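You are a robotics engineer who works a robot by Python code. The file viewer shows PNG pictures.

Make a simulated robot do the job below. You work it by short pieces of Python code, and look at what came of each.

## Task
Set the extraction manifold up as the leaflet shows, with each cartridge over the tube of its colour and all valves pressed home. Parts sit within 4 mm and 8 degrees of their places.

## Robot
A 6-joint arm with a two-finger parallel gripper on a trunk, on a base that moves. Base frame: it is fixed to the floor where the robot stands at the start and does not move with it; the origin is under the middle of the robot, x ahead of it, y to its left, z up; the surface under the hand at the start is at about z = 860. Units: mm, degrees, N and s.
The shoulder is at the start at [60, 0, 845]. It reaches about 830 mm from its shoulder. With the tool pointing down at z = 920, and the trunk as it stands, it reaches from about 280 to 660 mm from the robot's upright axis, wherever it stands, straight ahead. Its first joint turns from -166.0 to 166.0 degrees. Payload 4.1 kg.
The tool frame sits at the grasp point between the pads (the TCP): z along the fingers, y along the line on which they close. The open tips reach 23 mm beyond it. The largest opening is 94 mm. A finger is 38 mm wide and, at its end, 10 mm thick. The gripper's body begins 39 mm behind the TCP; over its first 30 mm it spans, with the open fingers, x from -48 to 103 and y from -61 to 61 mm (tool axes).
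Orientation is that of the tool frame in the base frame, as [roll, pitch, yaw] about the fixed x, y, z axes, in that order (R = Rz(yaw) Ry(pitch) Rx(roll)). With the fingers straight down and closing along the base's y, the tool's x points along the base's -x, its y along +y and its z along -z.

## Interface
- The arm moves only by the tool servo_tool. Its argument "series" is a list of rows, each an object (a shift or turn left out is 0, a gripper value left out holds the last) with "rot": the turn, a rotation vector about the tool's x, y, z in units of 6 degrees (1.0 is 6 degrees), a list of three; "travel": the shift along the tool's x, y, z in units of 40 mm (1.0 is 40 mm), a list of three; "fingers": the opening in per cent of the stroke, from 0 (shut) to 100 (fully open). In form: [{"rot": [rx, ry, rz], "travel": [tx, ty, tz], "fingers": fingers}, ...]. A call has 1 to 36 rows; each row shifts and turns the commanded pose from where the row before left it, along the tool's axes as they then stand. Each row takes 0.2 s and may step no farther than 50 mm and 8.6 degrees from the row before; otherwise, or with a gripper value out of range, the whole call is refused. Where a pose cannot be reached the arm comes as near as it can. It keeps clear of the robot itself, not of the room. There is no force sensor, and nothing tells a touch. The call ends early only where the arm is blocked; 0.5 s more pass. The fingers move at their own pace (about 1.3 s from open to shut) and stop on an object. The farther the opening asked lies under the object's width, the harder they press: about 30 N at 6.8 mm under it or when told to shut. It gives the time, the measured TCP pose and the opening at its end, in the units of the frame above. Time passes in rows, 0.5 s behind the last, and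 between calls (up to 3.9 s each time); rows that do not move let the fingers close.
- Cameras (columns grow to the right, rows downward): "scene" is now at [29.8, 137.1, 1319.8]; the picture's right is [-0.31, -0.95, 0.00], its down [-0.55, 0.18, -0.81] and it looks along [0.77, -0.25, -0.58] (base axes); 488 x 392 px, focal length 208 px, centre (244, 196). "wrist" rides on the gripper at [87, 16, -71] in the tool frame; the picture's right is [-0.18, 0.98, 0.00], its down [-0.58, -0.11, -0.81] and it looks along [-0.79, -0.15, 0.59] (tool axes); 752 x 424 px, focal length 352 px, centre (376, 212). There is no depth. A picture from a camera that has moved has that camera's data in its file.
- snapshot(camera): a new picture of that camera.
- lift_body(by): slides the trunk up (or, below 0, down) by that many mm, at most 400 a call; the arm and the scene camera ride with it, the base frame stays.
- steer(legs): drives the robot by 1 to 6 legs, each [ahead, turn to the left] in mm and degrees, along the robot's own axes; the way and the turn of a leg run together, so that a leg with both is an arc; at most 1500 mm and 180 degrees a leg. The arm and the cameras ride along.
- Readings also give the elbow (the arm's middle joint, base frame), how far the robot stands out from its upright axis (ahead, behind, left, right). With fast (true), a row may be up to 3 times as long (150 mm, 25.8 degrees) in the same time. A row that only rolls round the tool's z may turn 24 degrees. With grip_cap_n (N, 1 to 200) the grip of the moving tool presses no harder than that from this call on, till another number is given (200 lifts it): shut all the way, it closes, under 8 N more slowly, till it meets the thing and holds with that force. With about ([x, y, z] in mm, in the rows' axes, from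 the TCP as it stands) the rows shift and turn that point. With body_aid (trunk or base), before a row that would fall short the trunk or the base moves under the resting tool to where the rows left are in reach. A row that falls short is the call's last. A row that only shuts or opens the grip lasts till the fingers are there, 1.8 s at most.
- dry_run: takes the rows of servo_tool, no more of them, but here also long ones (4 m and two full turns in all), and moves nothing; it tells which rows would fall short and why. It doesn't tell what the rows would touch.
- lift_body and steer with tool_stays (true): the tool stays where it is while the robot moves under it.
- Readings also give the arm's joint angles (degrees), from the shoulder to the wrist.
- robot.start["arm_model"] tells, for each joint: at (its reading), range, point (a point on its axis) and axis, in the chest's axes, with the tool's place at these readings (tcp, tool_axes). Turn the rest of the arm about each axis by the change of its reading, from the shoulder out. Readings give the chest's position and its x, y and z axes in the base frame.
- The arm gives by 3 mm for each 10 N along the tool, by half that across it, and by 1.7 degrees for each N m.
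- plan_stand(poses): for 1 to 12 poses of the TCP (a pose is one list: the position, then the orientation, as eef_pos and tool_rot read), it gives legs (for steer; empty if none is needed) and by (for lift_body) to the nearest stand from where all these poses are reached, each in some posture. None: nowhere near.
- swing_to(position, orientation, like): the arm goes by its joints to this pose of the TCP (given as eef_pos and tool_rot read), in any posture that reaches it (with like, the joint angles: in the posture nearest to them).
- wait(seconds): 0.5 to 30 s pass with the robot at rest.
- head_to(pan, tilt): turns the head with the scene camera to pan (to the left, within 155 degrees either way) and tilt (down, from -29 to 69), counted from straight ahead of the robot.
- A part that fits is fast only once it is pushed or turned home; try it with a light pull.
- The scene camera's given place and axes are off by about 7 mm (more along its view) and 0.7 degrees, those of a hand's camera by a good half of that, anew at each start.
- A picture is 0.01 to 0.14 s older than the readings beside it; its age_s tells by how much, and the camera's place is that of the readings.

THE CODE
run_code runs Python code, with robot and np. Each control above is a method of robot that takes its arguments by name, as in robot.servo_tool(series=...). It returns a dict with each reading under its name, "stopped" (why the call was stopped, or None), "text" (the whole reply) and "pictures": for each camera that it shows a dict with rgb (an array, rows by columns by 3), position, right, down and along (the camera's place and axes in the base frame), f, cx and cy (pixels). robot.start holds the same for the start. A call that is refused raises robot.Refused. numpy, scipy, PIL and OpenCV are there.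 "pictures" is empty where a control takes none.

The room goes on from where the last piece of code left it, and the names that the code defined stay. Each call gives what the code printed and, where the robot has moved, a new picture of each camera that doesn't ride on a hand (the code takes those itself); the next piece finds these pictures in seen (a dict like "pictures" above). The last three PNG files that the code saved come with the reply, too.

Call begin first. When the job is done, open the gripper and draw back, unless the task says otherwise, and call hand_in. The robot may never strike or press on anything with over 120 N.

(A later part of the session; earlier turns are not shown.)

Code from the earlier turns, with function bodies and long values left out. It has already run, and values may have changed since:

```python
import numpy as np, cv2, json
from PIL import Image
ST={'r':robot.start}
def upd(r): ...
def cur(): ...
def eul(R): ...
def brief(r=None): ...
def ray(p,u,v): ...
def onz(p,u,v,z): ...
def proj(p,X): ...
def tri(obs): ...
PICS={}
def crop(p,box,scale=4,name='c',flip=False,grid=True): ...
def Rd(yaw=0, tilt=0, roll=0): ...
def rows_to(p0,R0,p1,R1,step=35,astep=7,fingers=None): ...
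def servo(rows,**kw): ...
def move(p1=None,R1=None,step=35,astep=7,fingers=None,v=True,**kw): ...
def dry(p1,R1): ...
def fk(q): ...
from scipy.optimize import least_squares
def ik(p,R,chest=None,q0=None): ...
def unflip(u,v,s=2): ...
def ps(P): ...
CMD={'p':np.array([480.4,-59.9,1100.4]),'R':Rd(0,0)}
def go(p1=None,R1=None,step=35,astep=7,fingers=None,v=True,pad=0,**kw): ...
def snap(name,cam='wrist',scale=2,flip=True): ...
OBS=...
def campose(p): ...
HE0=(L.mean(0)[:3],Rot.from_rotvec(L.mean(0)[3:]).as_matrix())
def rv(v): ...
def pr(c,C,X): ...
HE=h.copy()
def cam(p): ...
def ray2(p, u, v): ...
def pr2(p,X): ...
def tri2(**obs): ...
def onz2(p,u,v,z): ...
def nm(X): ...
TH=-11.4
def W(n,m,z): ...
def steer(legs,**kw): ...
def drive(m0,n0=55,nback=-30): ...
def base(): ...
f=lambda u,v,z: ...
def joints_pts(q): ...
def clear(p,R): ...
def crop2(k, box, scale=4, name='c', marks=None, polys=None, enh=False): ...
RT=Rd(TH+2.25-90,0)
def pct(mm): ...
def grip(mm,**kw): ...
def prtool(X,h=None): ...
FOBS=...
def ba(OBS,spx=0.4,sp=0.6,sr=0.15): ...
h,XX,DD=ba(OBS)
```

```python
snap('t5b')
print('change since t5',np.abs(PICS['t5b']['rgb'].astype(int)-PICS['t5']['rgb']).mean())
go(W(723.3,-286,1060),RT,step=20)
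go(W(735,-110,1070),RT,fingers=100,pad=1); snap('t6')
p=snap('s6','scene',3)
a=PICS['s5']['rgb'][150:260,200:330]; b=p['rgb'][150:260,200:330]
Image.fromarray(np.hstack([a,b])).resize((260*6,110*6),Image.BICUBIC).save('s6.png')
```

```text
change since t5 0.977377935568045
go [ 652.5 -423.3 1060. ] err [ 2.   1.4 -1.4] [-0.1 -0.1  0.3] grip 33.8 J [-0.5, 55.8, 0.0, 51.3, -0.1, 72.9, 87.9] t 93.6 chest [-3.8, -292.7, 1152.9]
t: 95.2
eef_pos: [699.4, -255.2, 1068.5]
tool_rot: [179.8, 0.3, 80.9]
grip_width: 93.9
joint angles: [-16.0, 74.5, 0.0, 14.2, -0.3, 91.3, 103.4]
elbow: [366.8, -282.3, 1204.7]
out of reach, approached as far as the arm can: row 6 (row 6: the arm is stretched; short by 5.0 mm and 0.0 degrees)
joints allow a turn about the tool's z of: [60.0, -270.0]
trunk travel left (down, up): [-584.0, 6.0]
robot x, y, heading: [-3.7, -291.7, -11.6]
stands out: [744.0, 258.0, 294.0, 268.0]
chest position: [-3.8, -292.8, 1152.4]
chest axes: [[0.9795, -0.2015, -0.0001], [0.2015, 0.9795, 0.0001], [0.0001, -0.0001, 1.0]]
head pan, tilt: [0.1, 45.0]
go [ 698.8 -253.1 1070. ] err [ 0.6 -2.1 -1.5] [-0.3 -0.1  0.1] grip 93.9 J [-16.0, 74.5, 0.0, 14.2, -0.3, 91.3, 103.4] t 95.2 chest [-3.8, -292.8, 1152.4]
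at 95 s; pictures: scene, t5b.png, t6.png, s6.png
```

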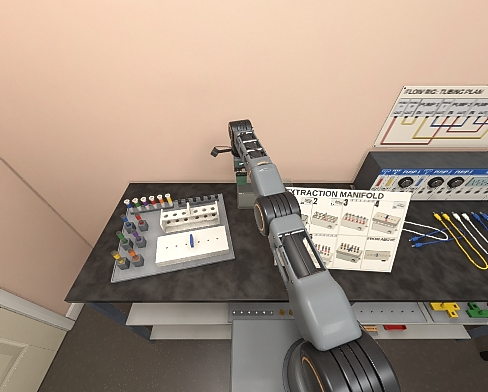

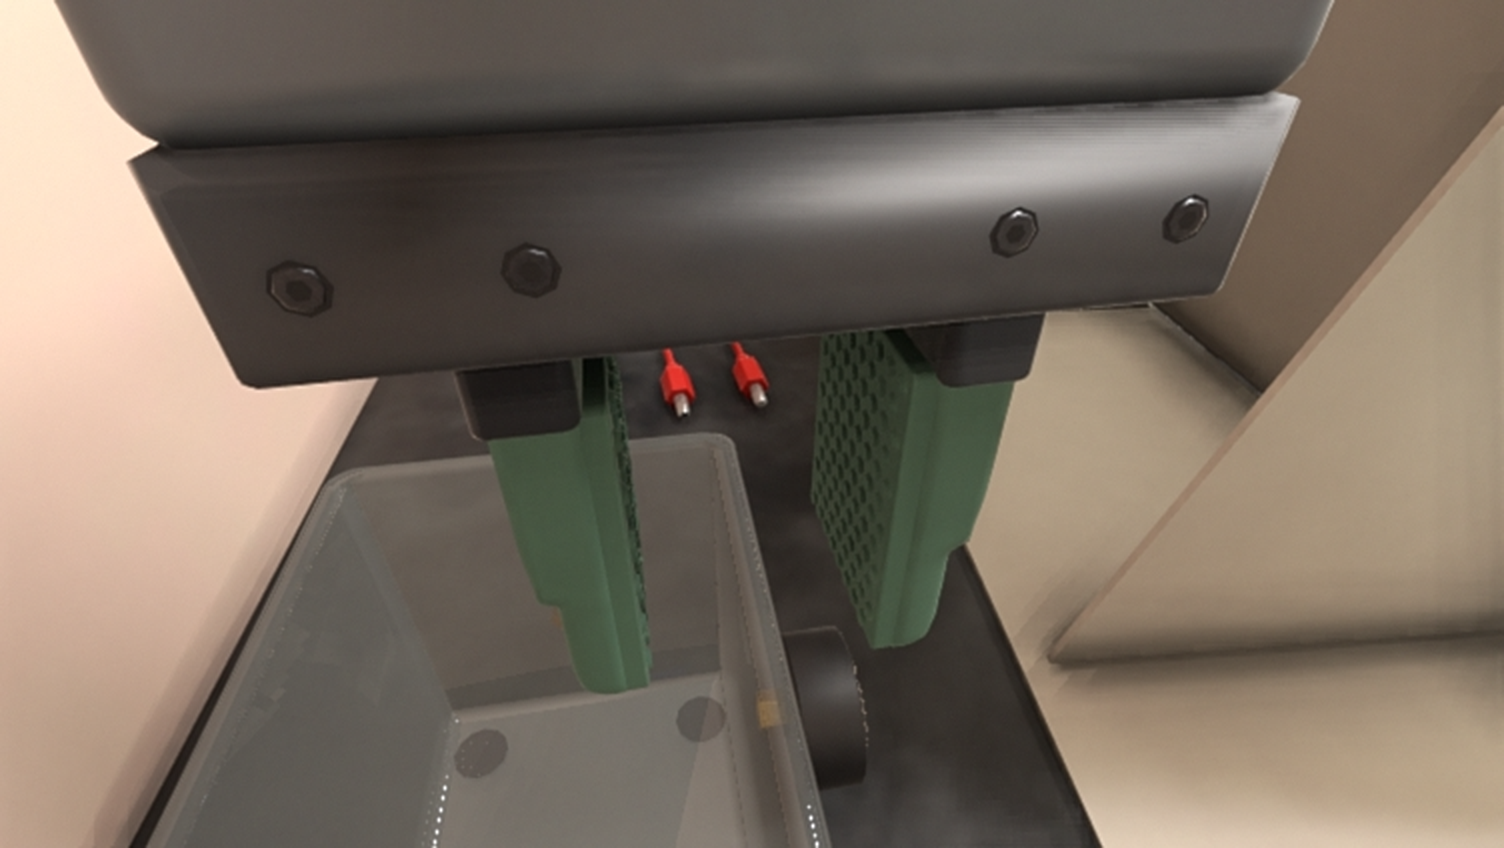

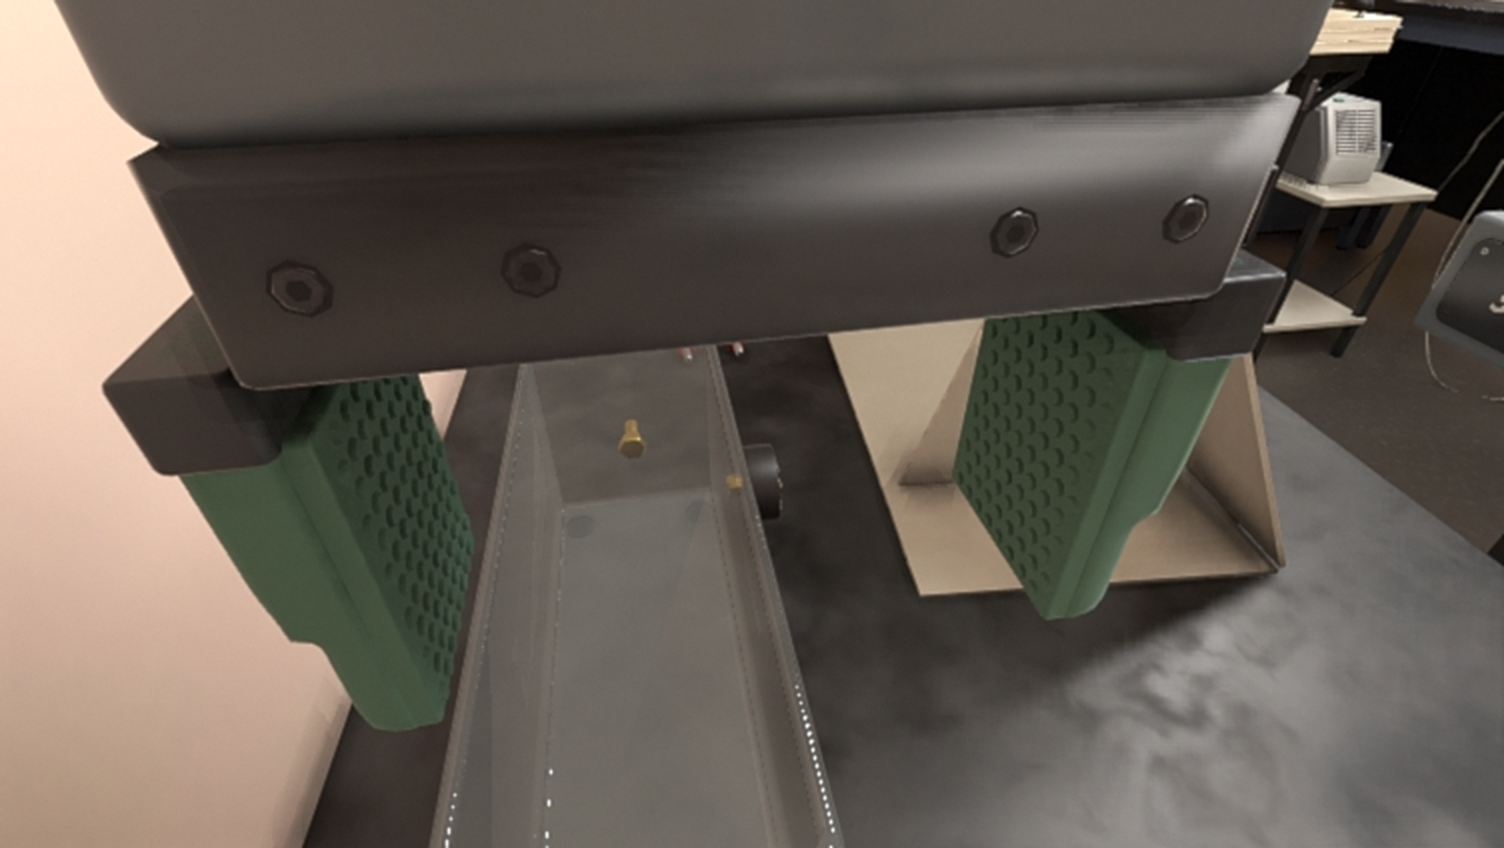

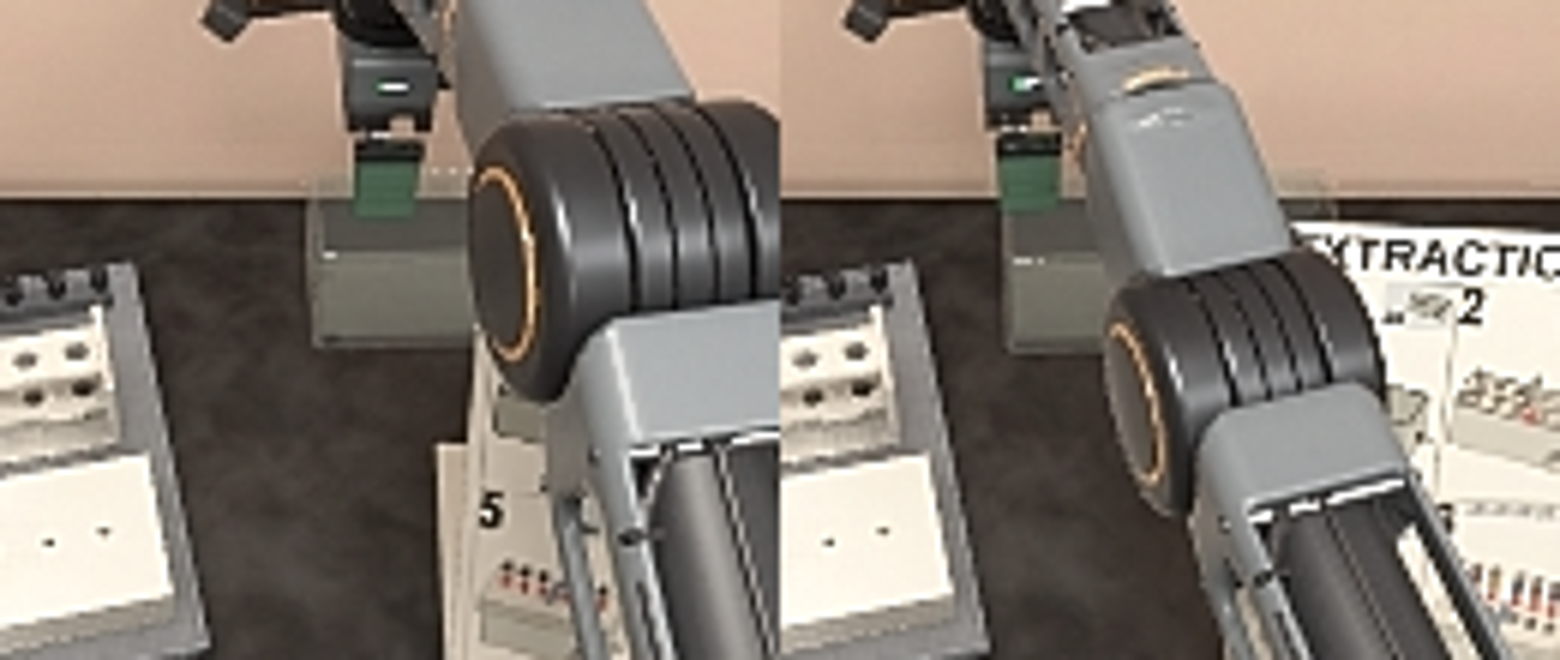

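```python
go(W(720,-150,1070),RT); CMD['p'],CMD['R']=cur()
OBS['t5']=dict(GBR=(481,753),GFR=(700,719),PL=(760,401),PL2=(683,411))
OBS['t6']=dict(GBR=(579,526),GFR=(697,511),PL=(739,350),PL2=(688,355),LF=(919,595))
OBS['t3']['PL2']=(650,376); OBS['t4']['PL2']=(659,433)
h,XX,DD=ba(OBS); HE=h.copy()
for n in sorted(XX): 
    if n[0] in 'FGPLUVT': print(n,XX[n].round(1),nm(XX[n]))
```

```text
go [ 676.1 -289.4 1070. ] err [ 0.2 -6.7 -1.3] [-0.2 -0.3  0.1] grip 93.9 J [-12.5, 58.8, 0.0, 44.0, -0.2, 77.2, 100.0] t 96.0 chest [-4.1, -292.9, 1152.4]
fing [-0.51  0.82  0.08] [[0.1, 0.2], [-0.6, 0.5], [0.1, -0.1], [-0.5, -0.1], [-0.1, -0.1], [0.6, 0.4], [0.7, -1.6]]
a1 [ 0.47 -0.28 -0.36  0.   -0.07 -0.13] []
b1 [ 0.32 -0.49 -0.01 -0.08 -0.07  0.  ] []
b2 [ 0.08  0.9  -0.41  0.08  0.11  0.07] []
b3 [-0.57 -0.64  0.24 -0.09  0.02  0.06] []
b4 [ 0.    0.14  0.04 -0.01  0.    0.03] []
a2 [-0.51  0.39  0.42  0.12  0.14  0.03] []
t1 [ 0.34 -0.07  0.1   0.04 -0.17  0.03] []
t2 [ 0.12  0.47 -0.13  0.04  0.02  0.01] []
t3 [-0.22 -0.38 -0.07 -0.01  0.05  0.03] []
t4 [ 0.12 -0.04 -0.06  0.06 -0.02  0.04] []
t5 [-0.17 -0.04 -0.03 -0.04  0.04 -0.11] []
t6 [-0.04  0.15  0.26 -0.08  0.01  0.06] []
HE [-3.65 -2.86 -0.25 -0.24 -0.15  0.28] sd [0.53 0.26 0.66 0.1  0.14 0.1 ]
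FBL [ 748.1 -327.1  865.3] [ 798.  -172.8  865.3]
FBR [ 712.5 -545.2  861.6] [ 806.3 -393.6  861.6]
FFR [ 646.4 -533.   862.4] [ 739.  -394.7  862.4]
GBR [ 720.4 -483.7  858.4] [ 801.8 -331.8  858.4]
GFR [ 652.9 -470.7  859.1] [ 733.1 -332.4  859.1]
L1 [516.7  67.5 897.1] [493.2 168.3 897.1]
L2 [516.4  31.8 898.9] [500.  133.3 898.9]
L3 [516.7  -4.1 898.7] [507.3  98.1 898.7]
L4 [516.7 -52.4 899.9] [516.8  50.7 899.9]
L5 [517.2 -88.1 899.2] [524.4  15.9 899.2]
L6 [ 516.9 -124.1  899.7] [531.2 -19.5 899.7]
LBL [570.3 104.1 900.5] [538.5 214.8 900.5]
LBR [ 571.2 -159.8  900.9] [591.5 -43.7 900.9]
LF [ 566.9 -369.5  861.8] [ 628.7 -250.1  861.8]
LFL [461.8 104.6 898.3] [432.  193.8 898.3]
LFR [ 463.  -160.9  898.6] [485.7 -66.2 898.6]
PL [ 576.5 -618.9  871.6] [ 687.5 -492.7  871.6]
PL2 [ 614.7 -625.3  871.6] [ 726.2 -491.5  871.6]
TR [ 790.  -175.9  867.3] [809.2 -16.3 867.3]
U2 [646.4  33.  931.2] [627.1 160.1 931.2]
U3 [647.1  -2.5 930. ] [634.8 125.5 930. ]
U4 [646.3 -51.3 931.2] [643.7  77.5 931.2]
U5 [648.6 -86.9 929. ] [653.  43. 929.]
U6 [ 649.1 -122.8  929. ] [660.6   8.  929. ]
V3 [753.  -44.8 902.8] [747.  105.  902.8]
V4 [752.  -78.3 904.4] [752.7  71.9 904.4]
V5 [ 753.3 -112.2  903.6] [760.6  38.9 903.6]
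V6 [ 748.3 -145.6  907.7] [762.3   5.2 907.7]
at 96 s; pictures: scene
```

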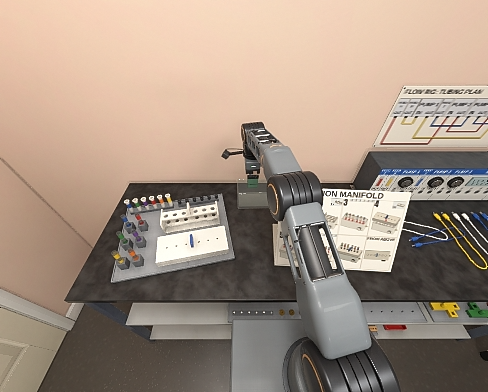

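```python
print([nm(onz2(k,*uv,861.5)) for k,uv in [('t5',(481,753)),('t5',(700,719)),('t6',(579,526)),('t6',(697,511))]])
print([nm(onz2(k,*uv,962)) for k,uv in [('t5',(737,450)),('t5',(831,846)),('t6',(716,348)),('t6',(843,846)),('t6',(521,366)),('t6',(431,846)),('t5',(322,485)),('t5',(128,846))]])
RT=Rd(TH+1.2-90,0)
go(W(719,-221,1050),RT,fingers=pct(34))
go(W(719,-221,1000),RT,step=20,pad=1); print(nm(cur()[0]))
snap('t7')
print(clear(W(719,-221,950),RT),clear(W(692,-253,950),RT))
```

```text
[array([ 801.4, -329.6,  861.5]), array([ 733.4, -330.6,  861.5]), array([ 800.4, -327.1,  861.5]), array([ 733.7, -328.9,  861.5])]
[array([ 718.2, -340.2,  962. ]), array([ 716.8, -246.2,  962. ]), array([ 717.9, -338.5,  962. ]), array([ 714.3, -100.3,  962. ]), array([ 813.6, -336.5,  962. ]), array([ 810.2, -115.2,  962. ]), array([ 817.2, -342.3,  962. ]), array([ 817.8, -261.6,  962. ])]
go [ 661.1 -358.8 1050. ] err [ 1.   1.5 -0.2] [0.  0.2 0.1] grip 34.3 J [-6.6, 55.7, 0.0, 52.6, 0.0, 71.9, 95.1] t 97.0 chest [-4.0, -292.8, 1152.4]
go [ 661.1 -358.8 1000. ] err [-1.1  1.5 -1.1] [0.1 0.3 0.1] grip 34.3 J [-6.6, 59.2, 0.0, 55.2, 0.0, 65.8, 95.1] t 98.1 chest [-4.0, -292.6, 1152.4]
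[ 717.6 -219.8  998.9]
{'q': [-6.5, 63.8, 54.9, 0.0, 61.2, 95.1], 'ikerr': np.float64(0.0), 'fore': np.float64(69.0), 'hand': np.float64(135.0)} {'q': [-3.7, 57.3, 67.6, 0.0, 55.0, 92.2], 'ikerr': np.float64(0.0), 'fore': np.float64(64.0), 'hand': np.float64(106.0)}
at 98 s; pictures: scene, t7.png
```

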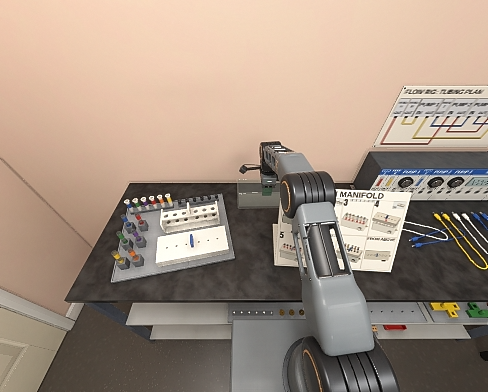

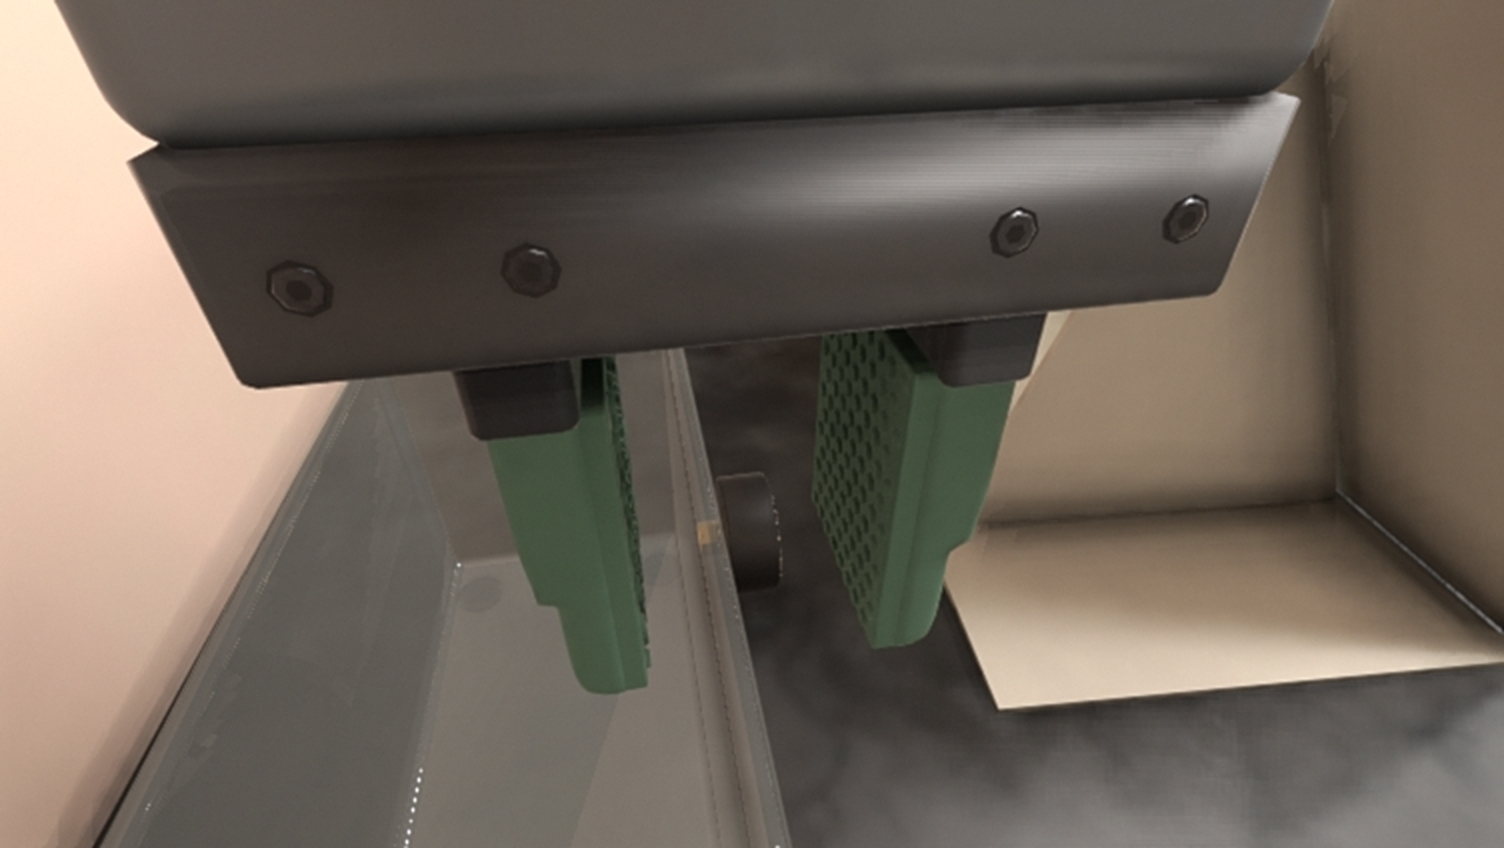

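```python
print([nm(onz2('t7',*uv,962)) for uv in [(683,349),(792,846)]])
from PIL import ImageDraw
p=PICS['s2']; q=np.array([25.7,17.4,0.0,76.1,0.0,86.1,4.5])
sv=ST['r']; ST['r']=dict(sv); ST['r']['chest position']=[-0.3,1.0,1095.4]; ST['r']['chest axes']=np.eye(3).tolist()
P=joints_pts(q); ST['r']=sv
a,b=P[4],P[5]; d=(b-a)/np.linalg.norm(b-a); s=np.cross([0,0,1],d); s/=np.linalg.norm(s); u=np.cross(d,s)
im=Image.fromarray(p['rgb']).crop((300,40,480,200)).resize((180*7,160*7),Image.BICUBIC); dr=ImageDraw.Draw(im)
for ss,uu in [(1,1),(1,-1),(-1,1)]:
    uv=(proj(p,np.array([a+30*ss*s+30*uu*u,b+30*ss*s+30*uu*u]))-[300,40])*7; dr.line([tuple(x) for x in uv],fill=(0,255,0))
t=np.linspace(0,6.3,30); uv=(proj(p,b+30*s+35*(np.outer(np.cos(t),d)+np.outer(np.sin(t),u)))-[300,40])*7; dr.line([tuple(x) for x in uv],fill=(255,0,0))
im.save('c1.png')
```

```text
[array([ 717.7, -323.8,  962. ]), array([ 714.8, -179.1,  962. ])]
at 98 s; pictures: c1.png
```

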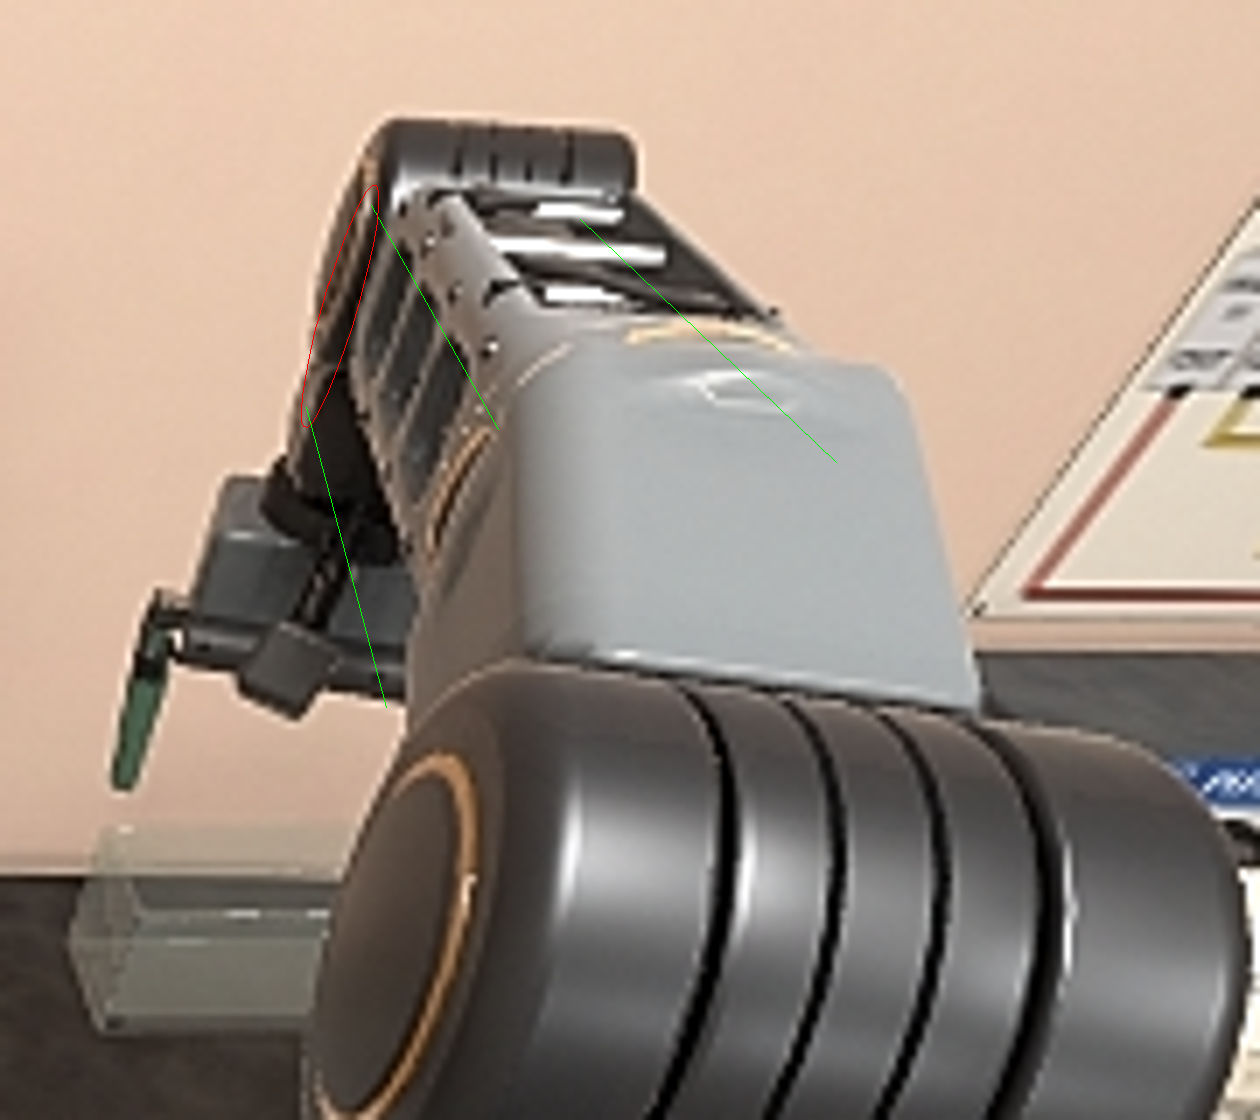

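```python
CMD['p'],CMD['R']=cur()
go(W(718.2,-221,953),RT,step=12,pad=1); print(nm(cur()[0]))
snap('t8')
grip(0)
go(W(718.2,-221,963),RT,step=3,pad=1); print(nm(cur()[0]))
snap('t9')
```

```text
go [ 660.3 -358.6  953. ] err [-1.3 -0.4  1.7] [0.  0.2 0.1] grip 34.3 J [-6.4, 63.4, 0.0, 55.3, 0.0, 61.5, 95.0] t 99.4 chest [-4.1, -292.7, 1152.4]
[ 717.  -221.7  954.7]
grip 5.9 [661.1, -359.2, 953.0]
go [ 660.3 -358.6  963. ] err [-0.1  0.2 -7.3] [0.2 1.2 0.1] grip 6.0 J [-6.4, 63.5, 0.0, 54.4, 0.1, 63.2, 94.9] t 101.6 chest [-3.0, -292.4, 1154.0]
[ 718.  -220.8  955.7]
at 102 s; pictures: scene, t8.png, t9.png
```

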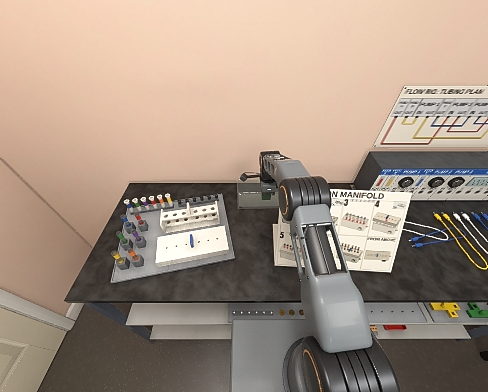

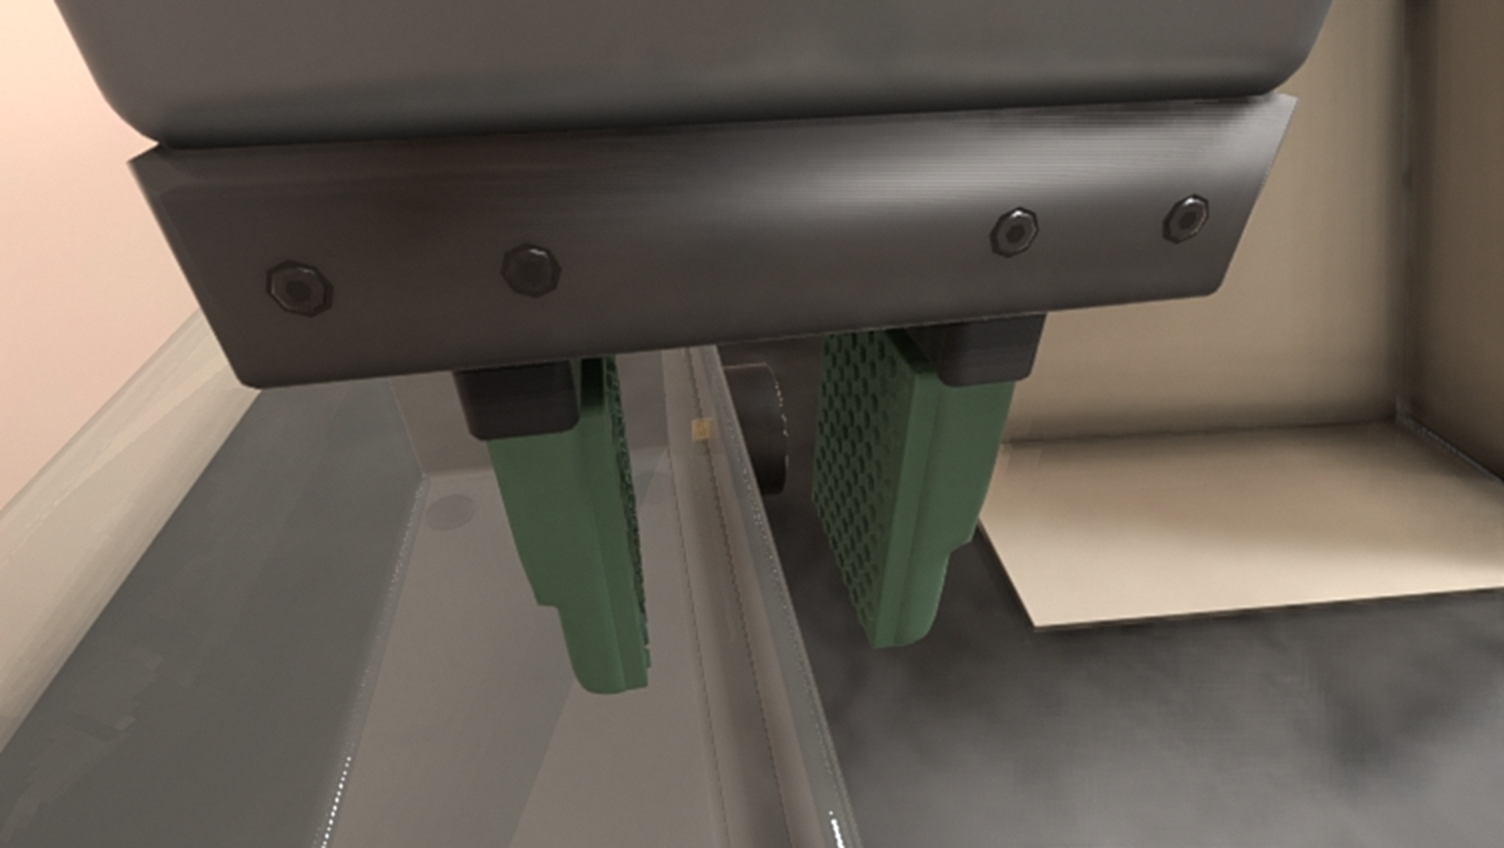

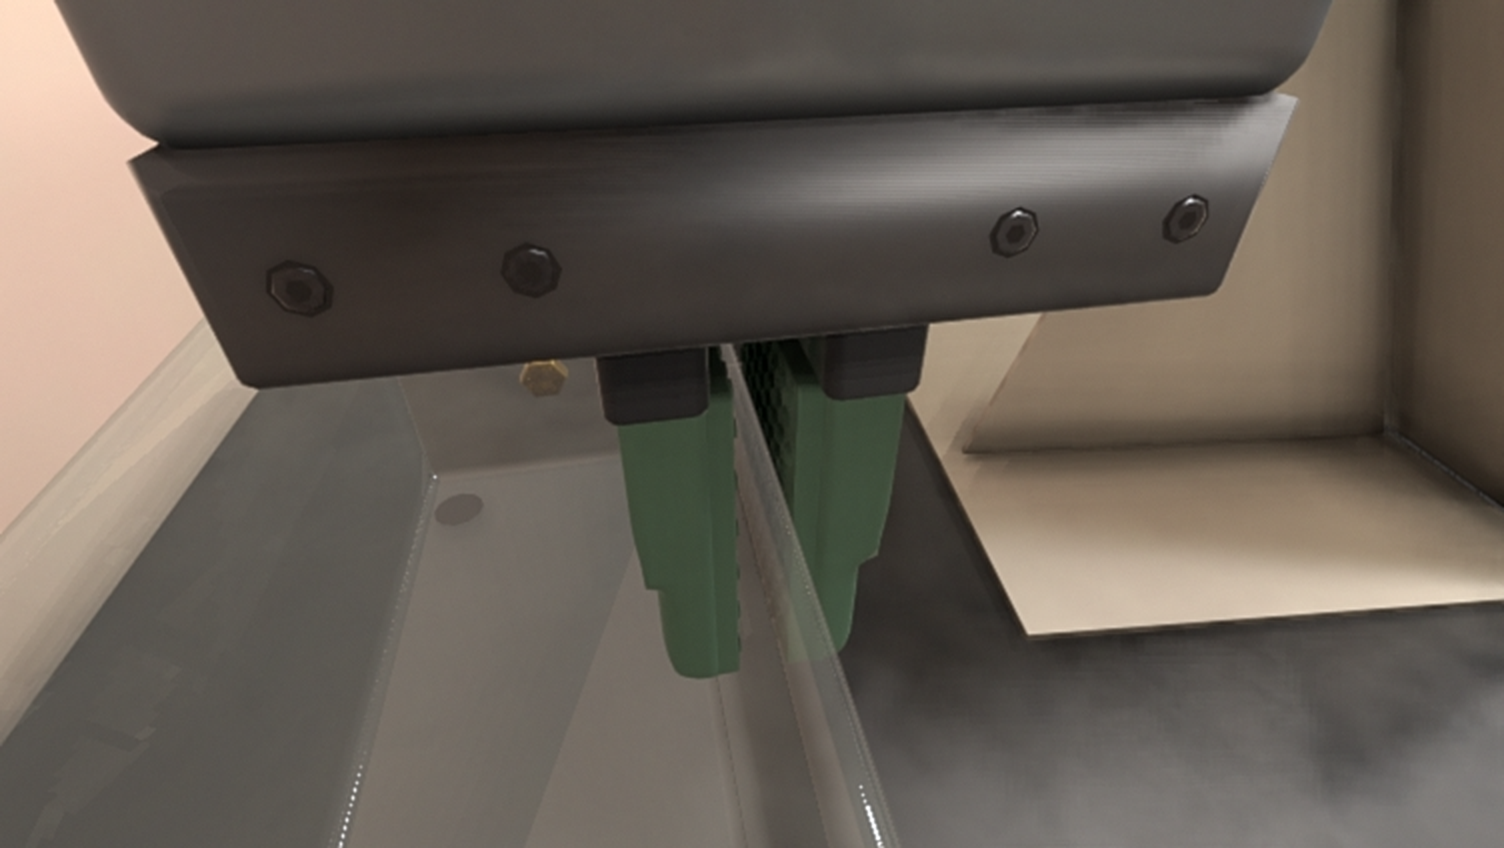

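```python
go(W(718.2,-221,967),RT,step=2,pad=1); print(nm(cur()[0]))
snap('t10')
```

```text
go [ 660.3 -358.6  967. ] err [-1.   0.6  0.9] [ 0.1  0.4 -0. ] grip 6.0 J [-6.5, 61.8, 0.0, 55.9, 0.1, 62.5, 94.9] t 102.9 chest [-3.1, -292.4, 1154.1]
[ 717.1 -220.6  967.9]
at 103 s; pictures: scene, t10.png
```

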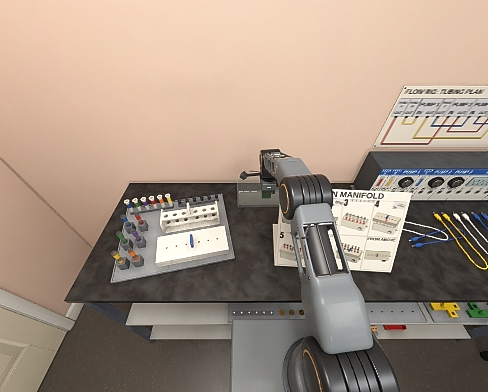

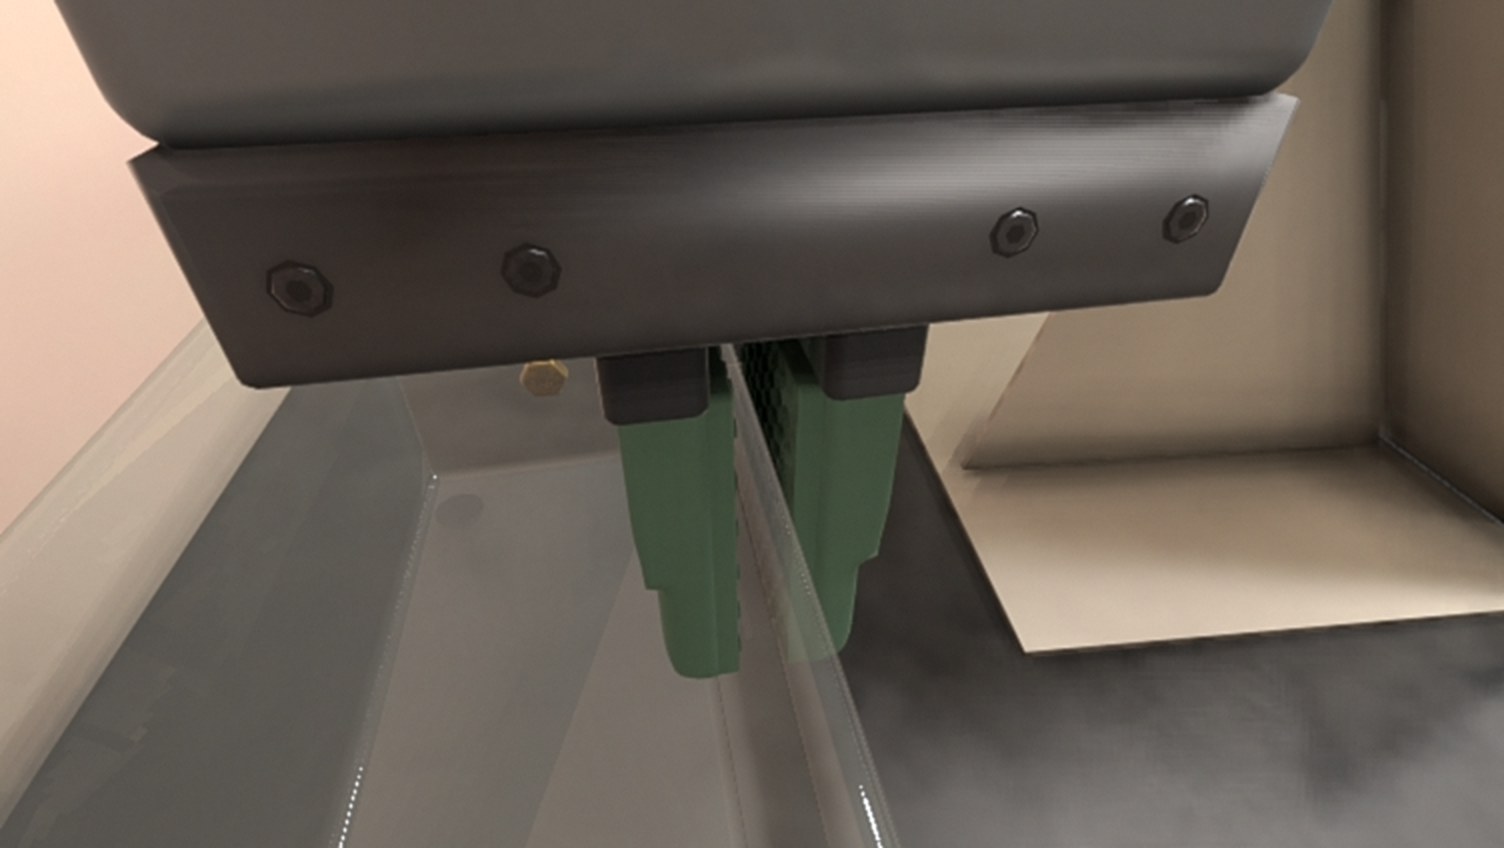

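```python
RT0=Rd(TH-90,0)
go(W(691.5,-253,967),RT0,step=6,pad=1); print(nm(cur()[0]))
go(W(691.5,-253,956),RT0,step=2,pad=1); print(nm(cur()[0]))
go(W(691.5,-253,952),RT0,step=1,pad=2); print(nm(cur()[0]))
snap('t11')
```

```text
go [ 627.9 -384.7  967. ] err [-1.6 -0.6  0.3] [ 0.1  0.2 -0.1] grip 6.0 J [-3.6, 55.1, 0.0, 68.7, 0.2, 56.3, 93.3] t 105.2 chest [-2.9, -292.4, 1154.1]
[ 690.1 -253.9  967.3]
go [ 627.9 -384.7  956. ] err [1.2 0.9 0.6] [ 0.1  0.1 -0.2] grip 6.0 J [-3.6, 56.4, 0.0, 68.3, 0.2, 55.4, 93.4] t 107.5 chest [-3.1, -292.4, 1154.1]
[ 692.5 -251.9  956.6]
go [ 627.9 -384.7  952. ] err [-0.4 -0.4  1.8] [-0.1 -0.1  0. ] grip 6.0 J [-3.7, 56.5, 0.0, 68.6, 0.0, 54.8, 93.6] t 108.7 chest [-3.2, -292.4, 1154.1]
[ 691.2 -253.5  953.8]
at 109 s; pictures: scene, t11.png
```

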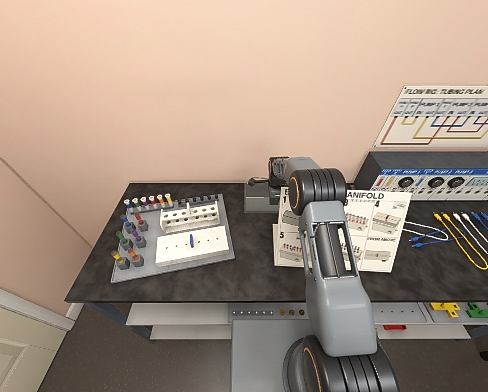

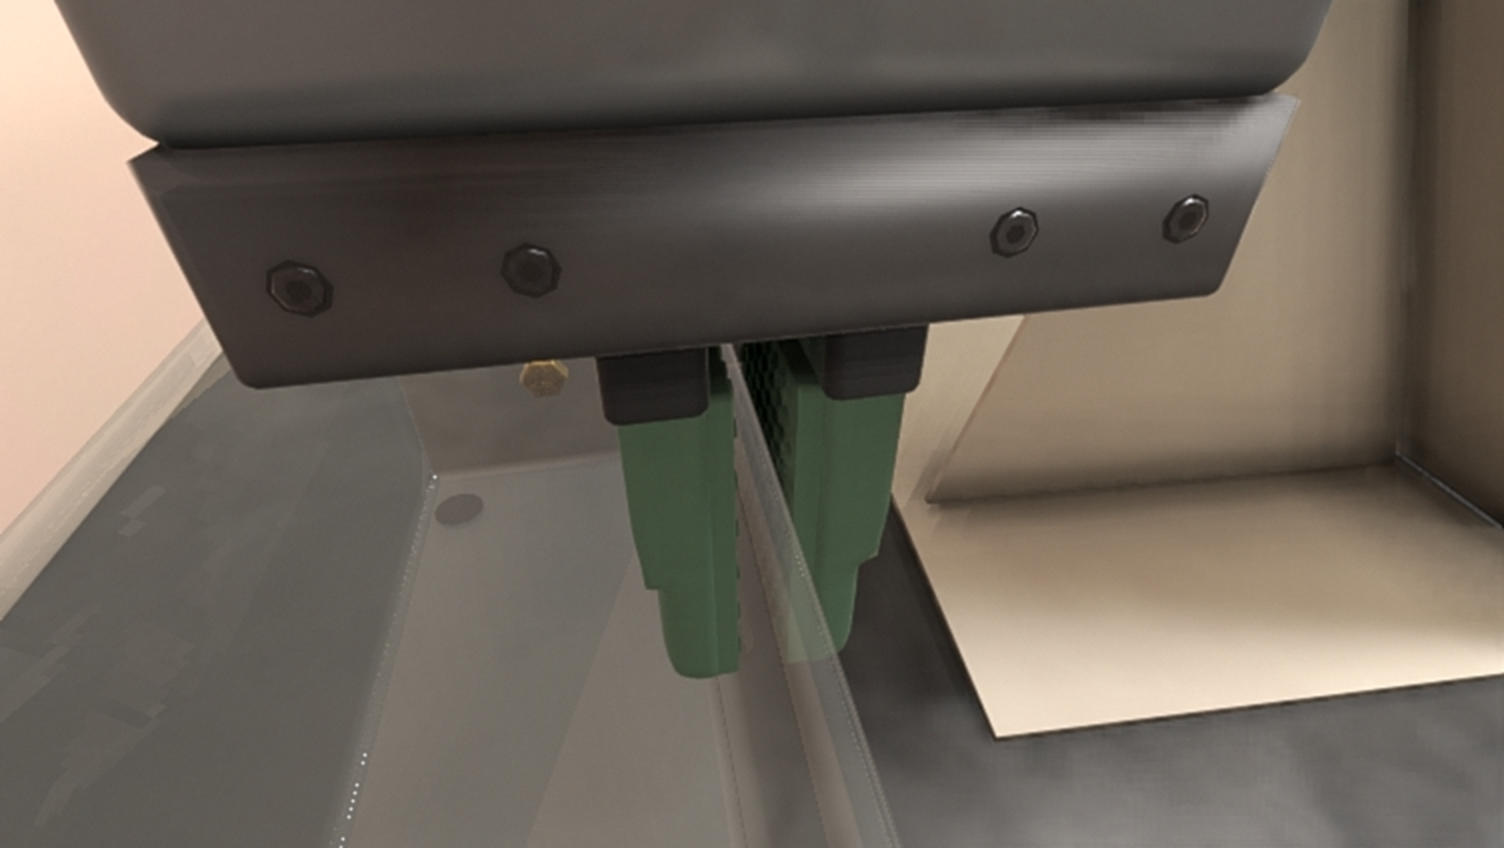

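```python
grip(32); servo([{}]*3); brief()
CMD['p'],CMD['R']=cur()
go(W(692,-253,1040),RT0,step=15)
go(W(715,-140,1030),Rd(TH-90,-10),fingers=100,pad=1); snap('t12')
go(W(735,-250,1030),Rd(TH-90,-5),pad=1); snap('t13')
go(W(725,-300,1100),Rd(TH-0,0))
go(W(725,-340,1040),Rd(TH+90,-5),pad=1); snap('t14')
```

```text
grip 32.1 [628.4, -385.1, 953.2]
t 110.8 pos [628.4, -385.1, 953.4] rot [179.9, 0.1, 78.6] grip 32.1 J [-3.7, 57.0, 0.0, 68.0, 0.0, 55.0, 93.6] stop None trunk [-584.0, 6.0]
go [ 628.3 -384.8 1040. ] err [-1.2  1.2  0.5] [-0.1 -0.1  0. ] grip 32.1 J [-3.7, 48.7, 0.0, 67.4, 0.0, 63.8, 93.6] t 112.4 chest [-4.7, -292.8, 1153.6]
go [ 673.2 -278.6 1030. ] err [-1.7  1.5  0.2] [ 0.2  0.3 -0.2] grip 94.3 J [-11.3, 57.7, 0.0, 53.0, 10.7, 68.0, 97.4] t 113.7 chest [-4.7, -292.8, 1153.6]
go [ 671.1 -390.3 1030. ] err [-0.6 -1.7 -2.2] [ 0.5  0.2 -0.2] grip 94.3 J [-2.0, 60.8, 0.0, 47.3, 5.8, 72.1, 90.2] t 115.1 chest [-4.5, -292.9, 1153.6]
go [ 651.4 -437.4 1100. ] err [ 0.1 -1.  -0.3] [ 0.1  0.2 -0. ] grip 94.3 J [1.0, 54.1, 0.0, 47.3, 0.1, 78.8, -1.3] t 118.1 chest [-4.7, -292.8, 1153.6]
go [ 643.5 -476.6 1040. ] err [-0.9 -1.1 -0.6] [0.4 0.1 0.2] grip 94.3 J [3.5, 57.1, 0.0, 52.2, -4.8, 70.6, -92.2] t 121.0 chest [-4.6, -292.8, 1153.6]
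at 121 s; pictures: scene, t12.png, t13.png, t14.png
```

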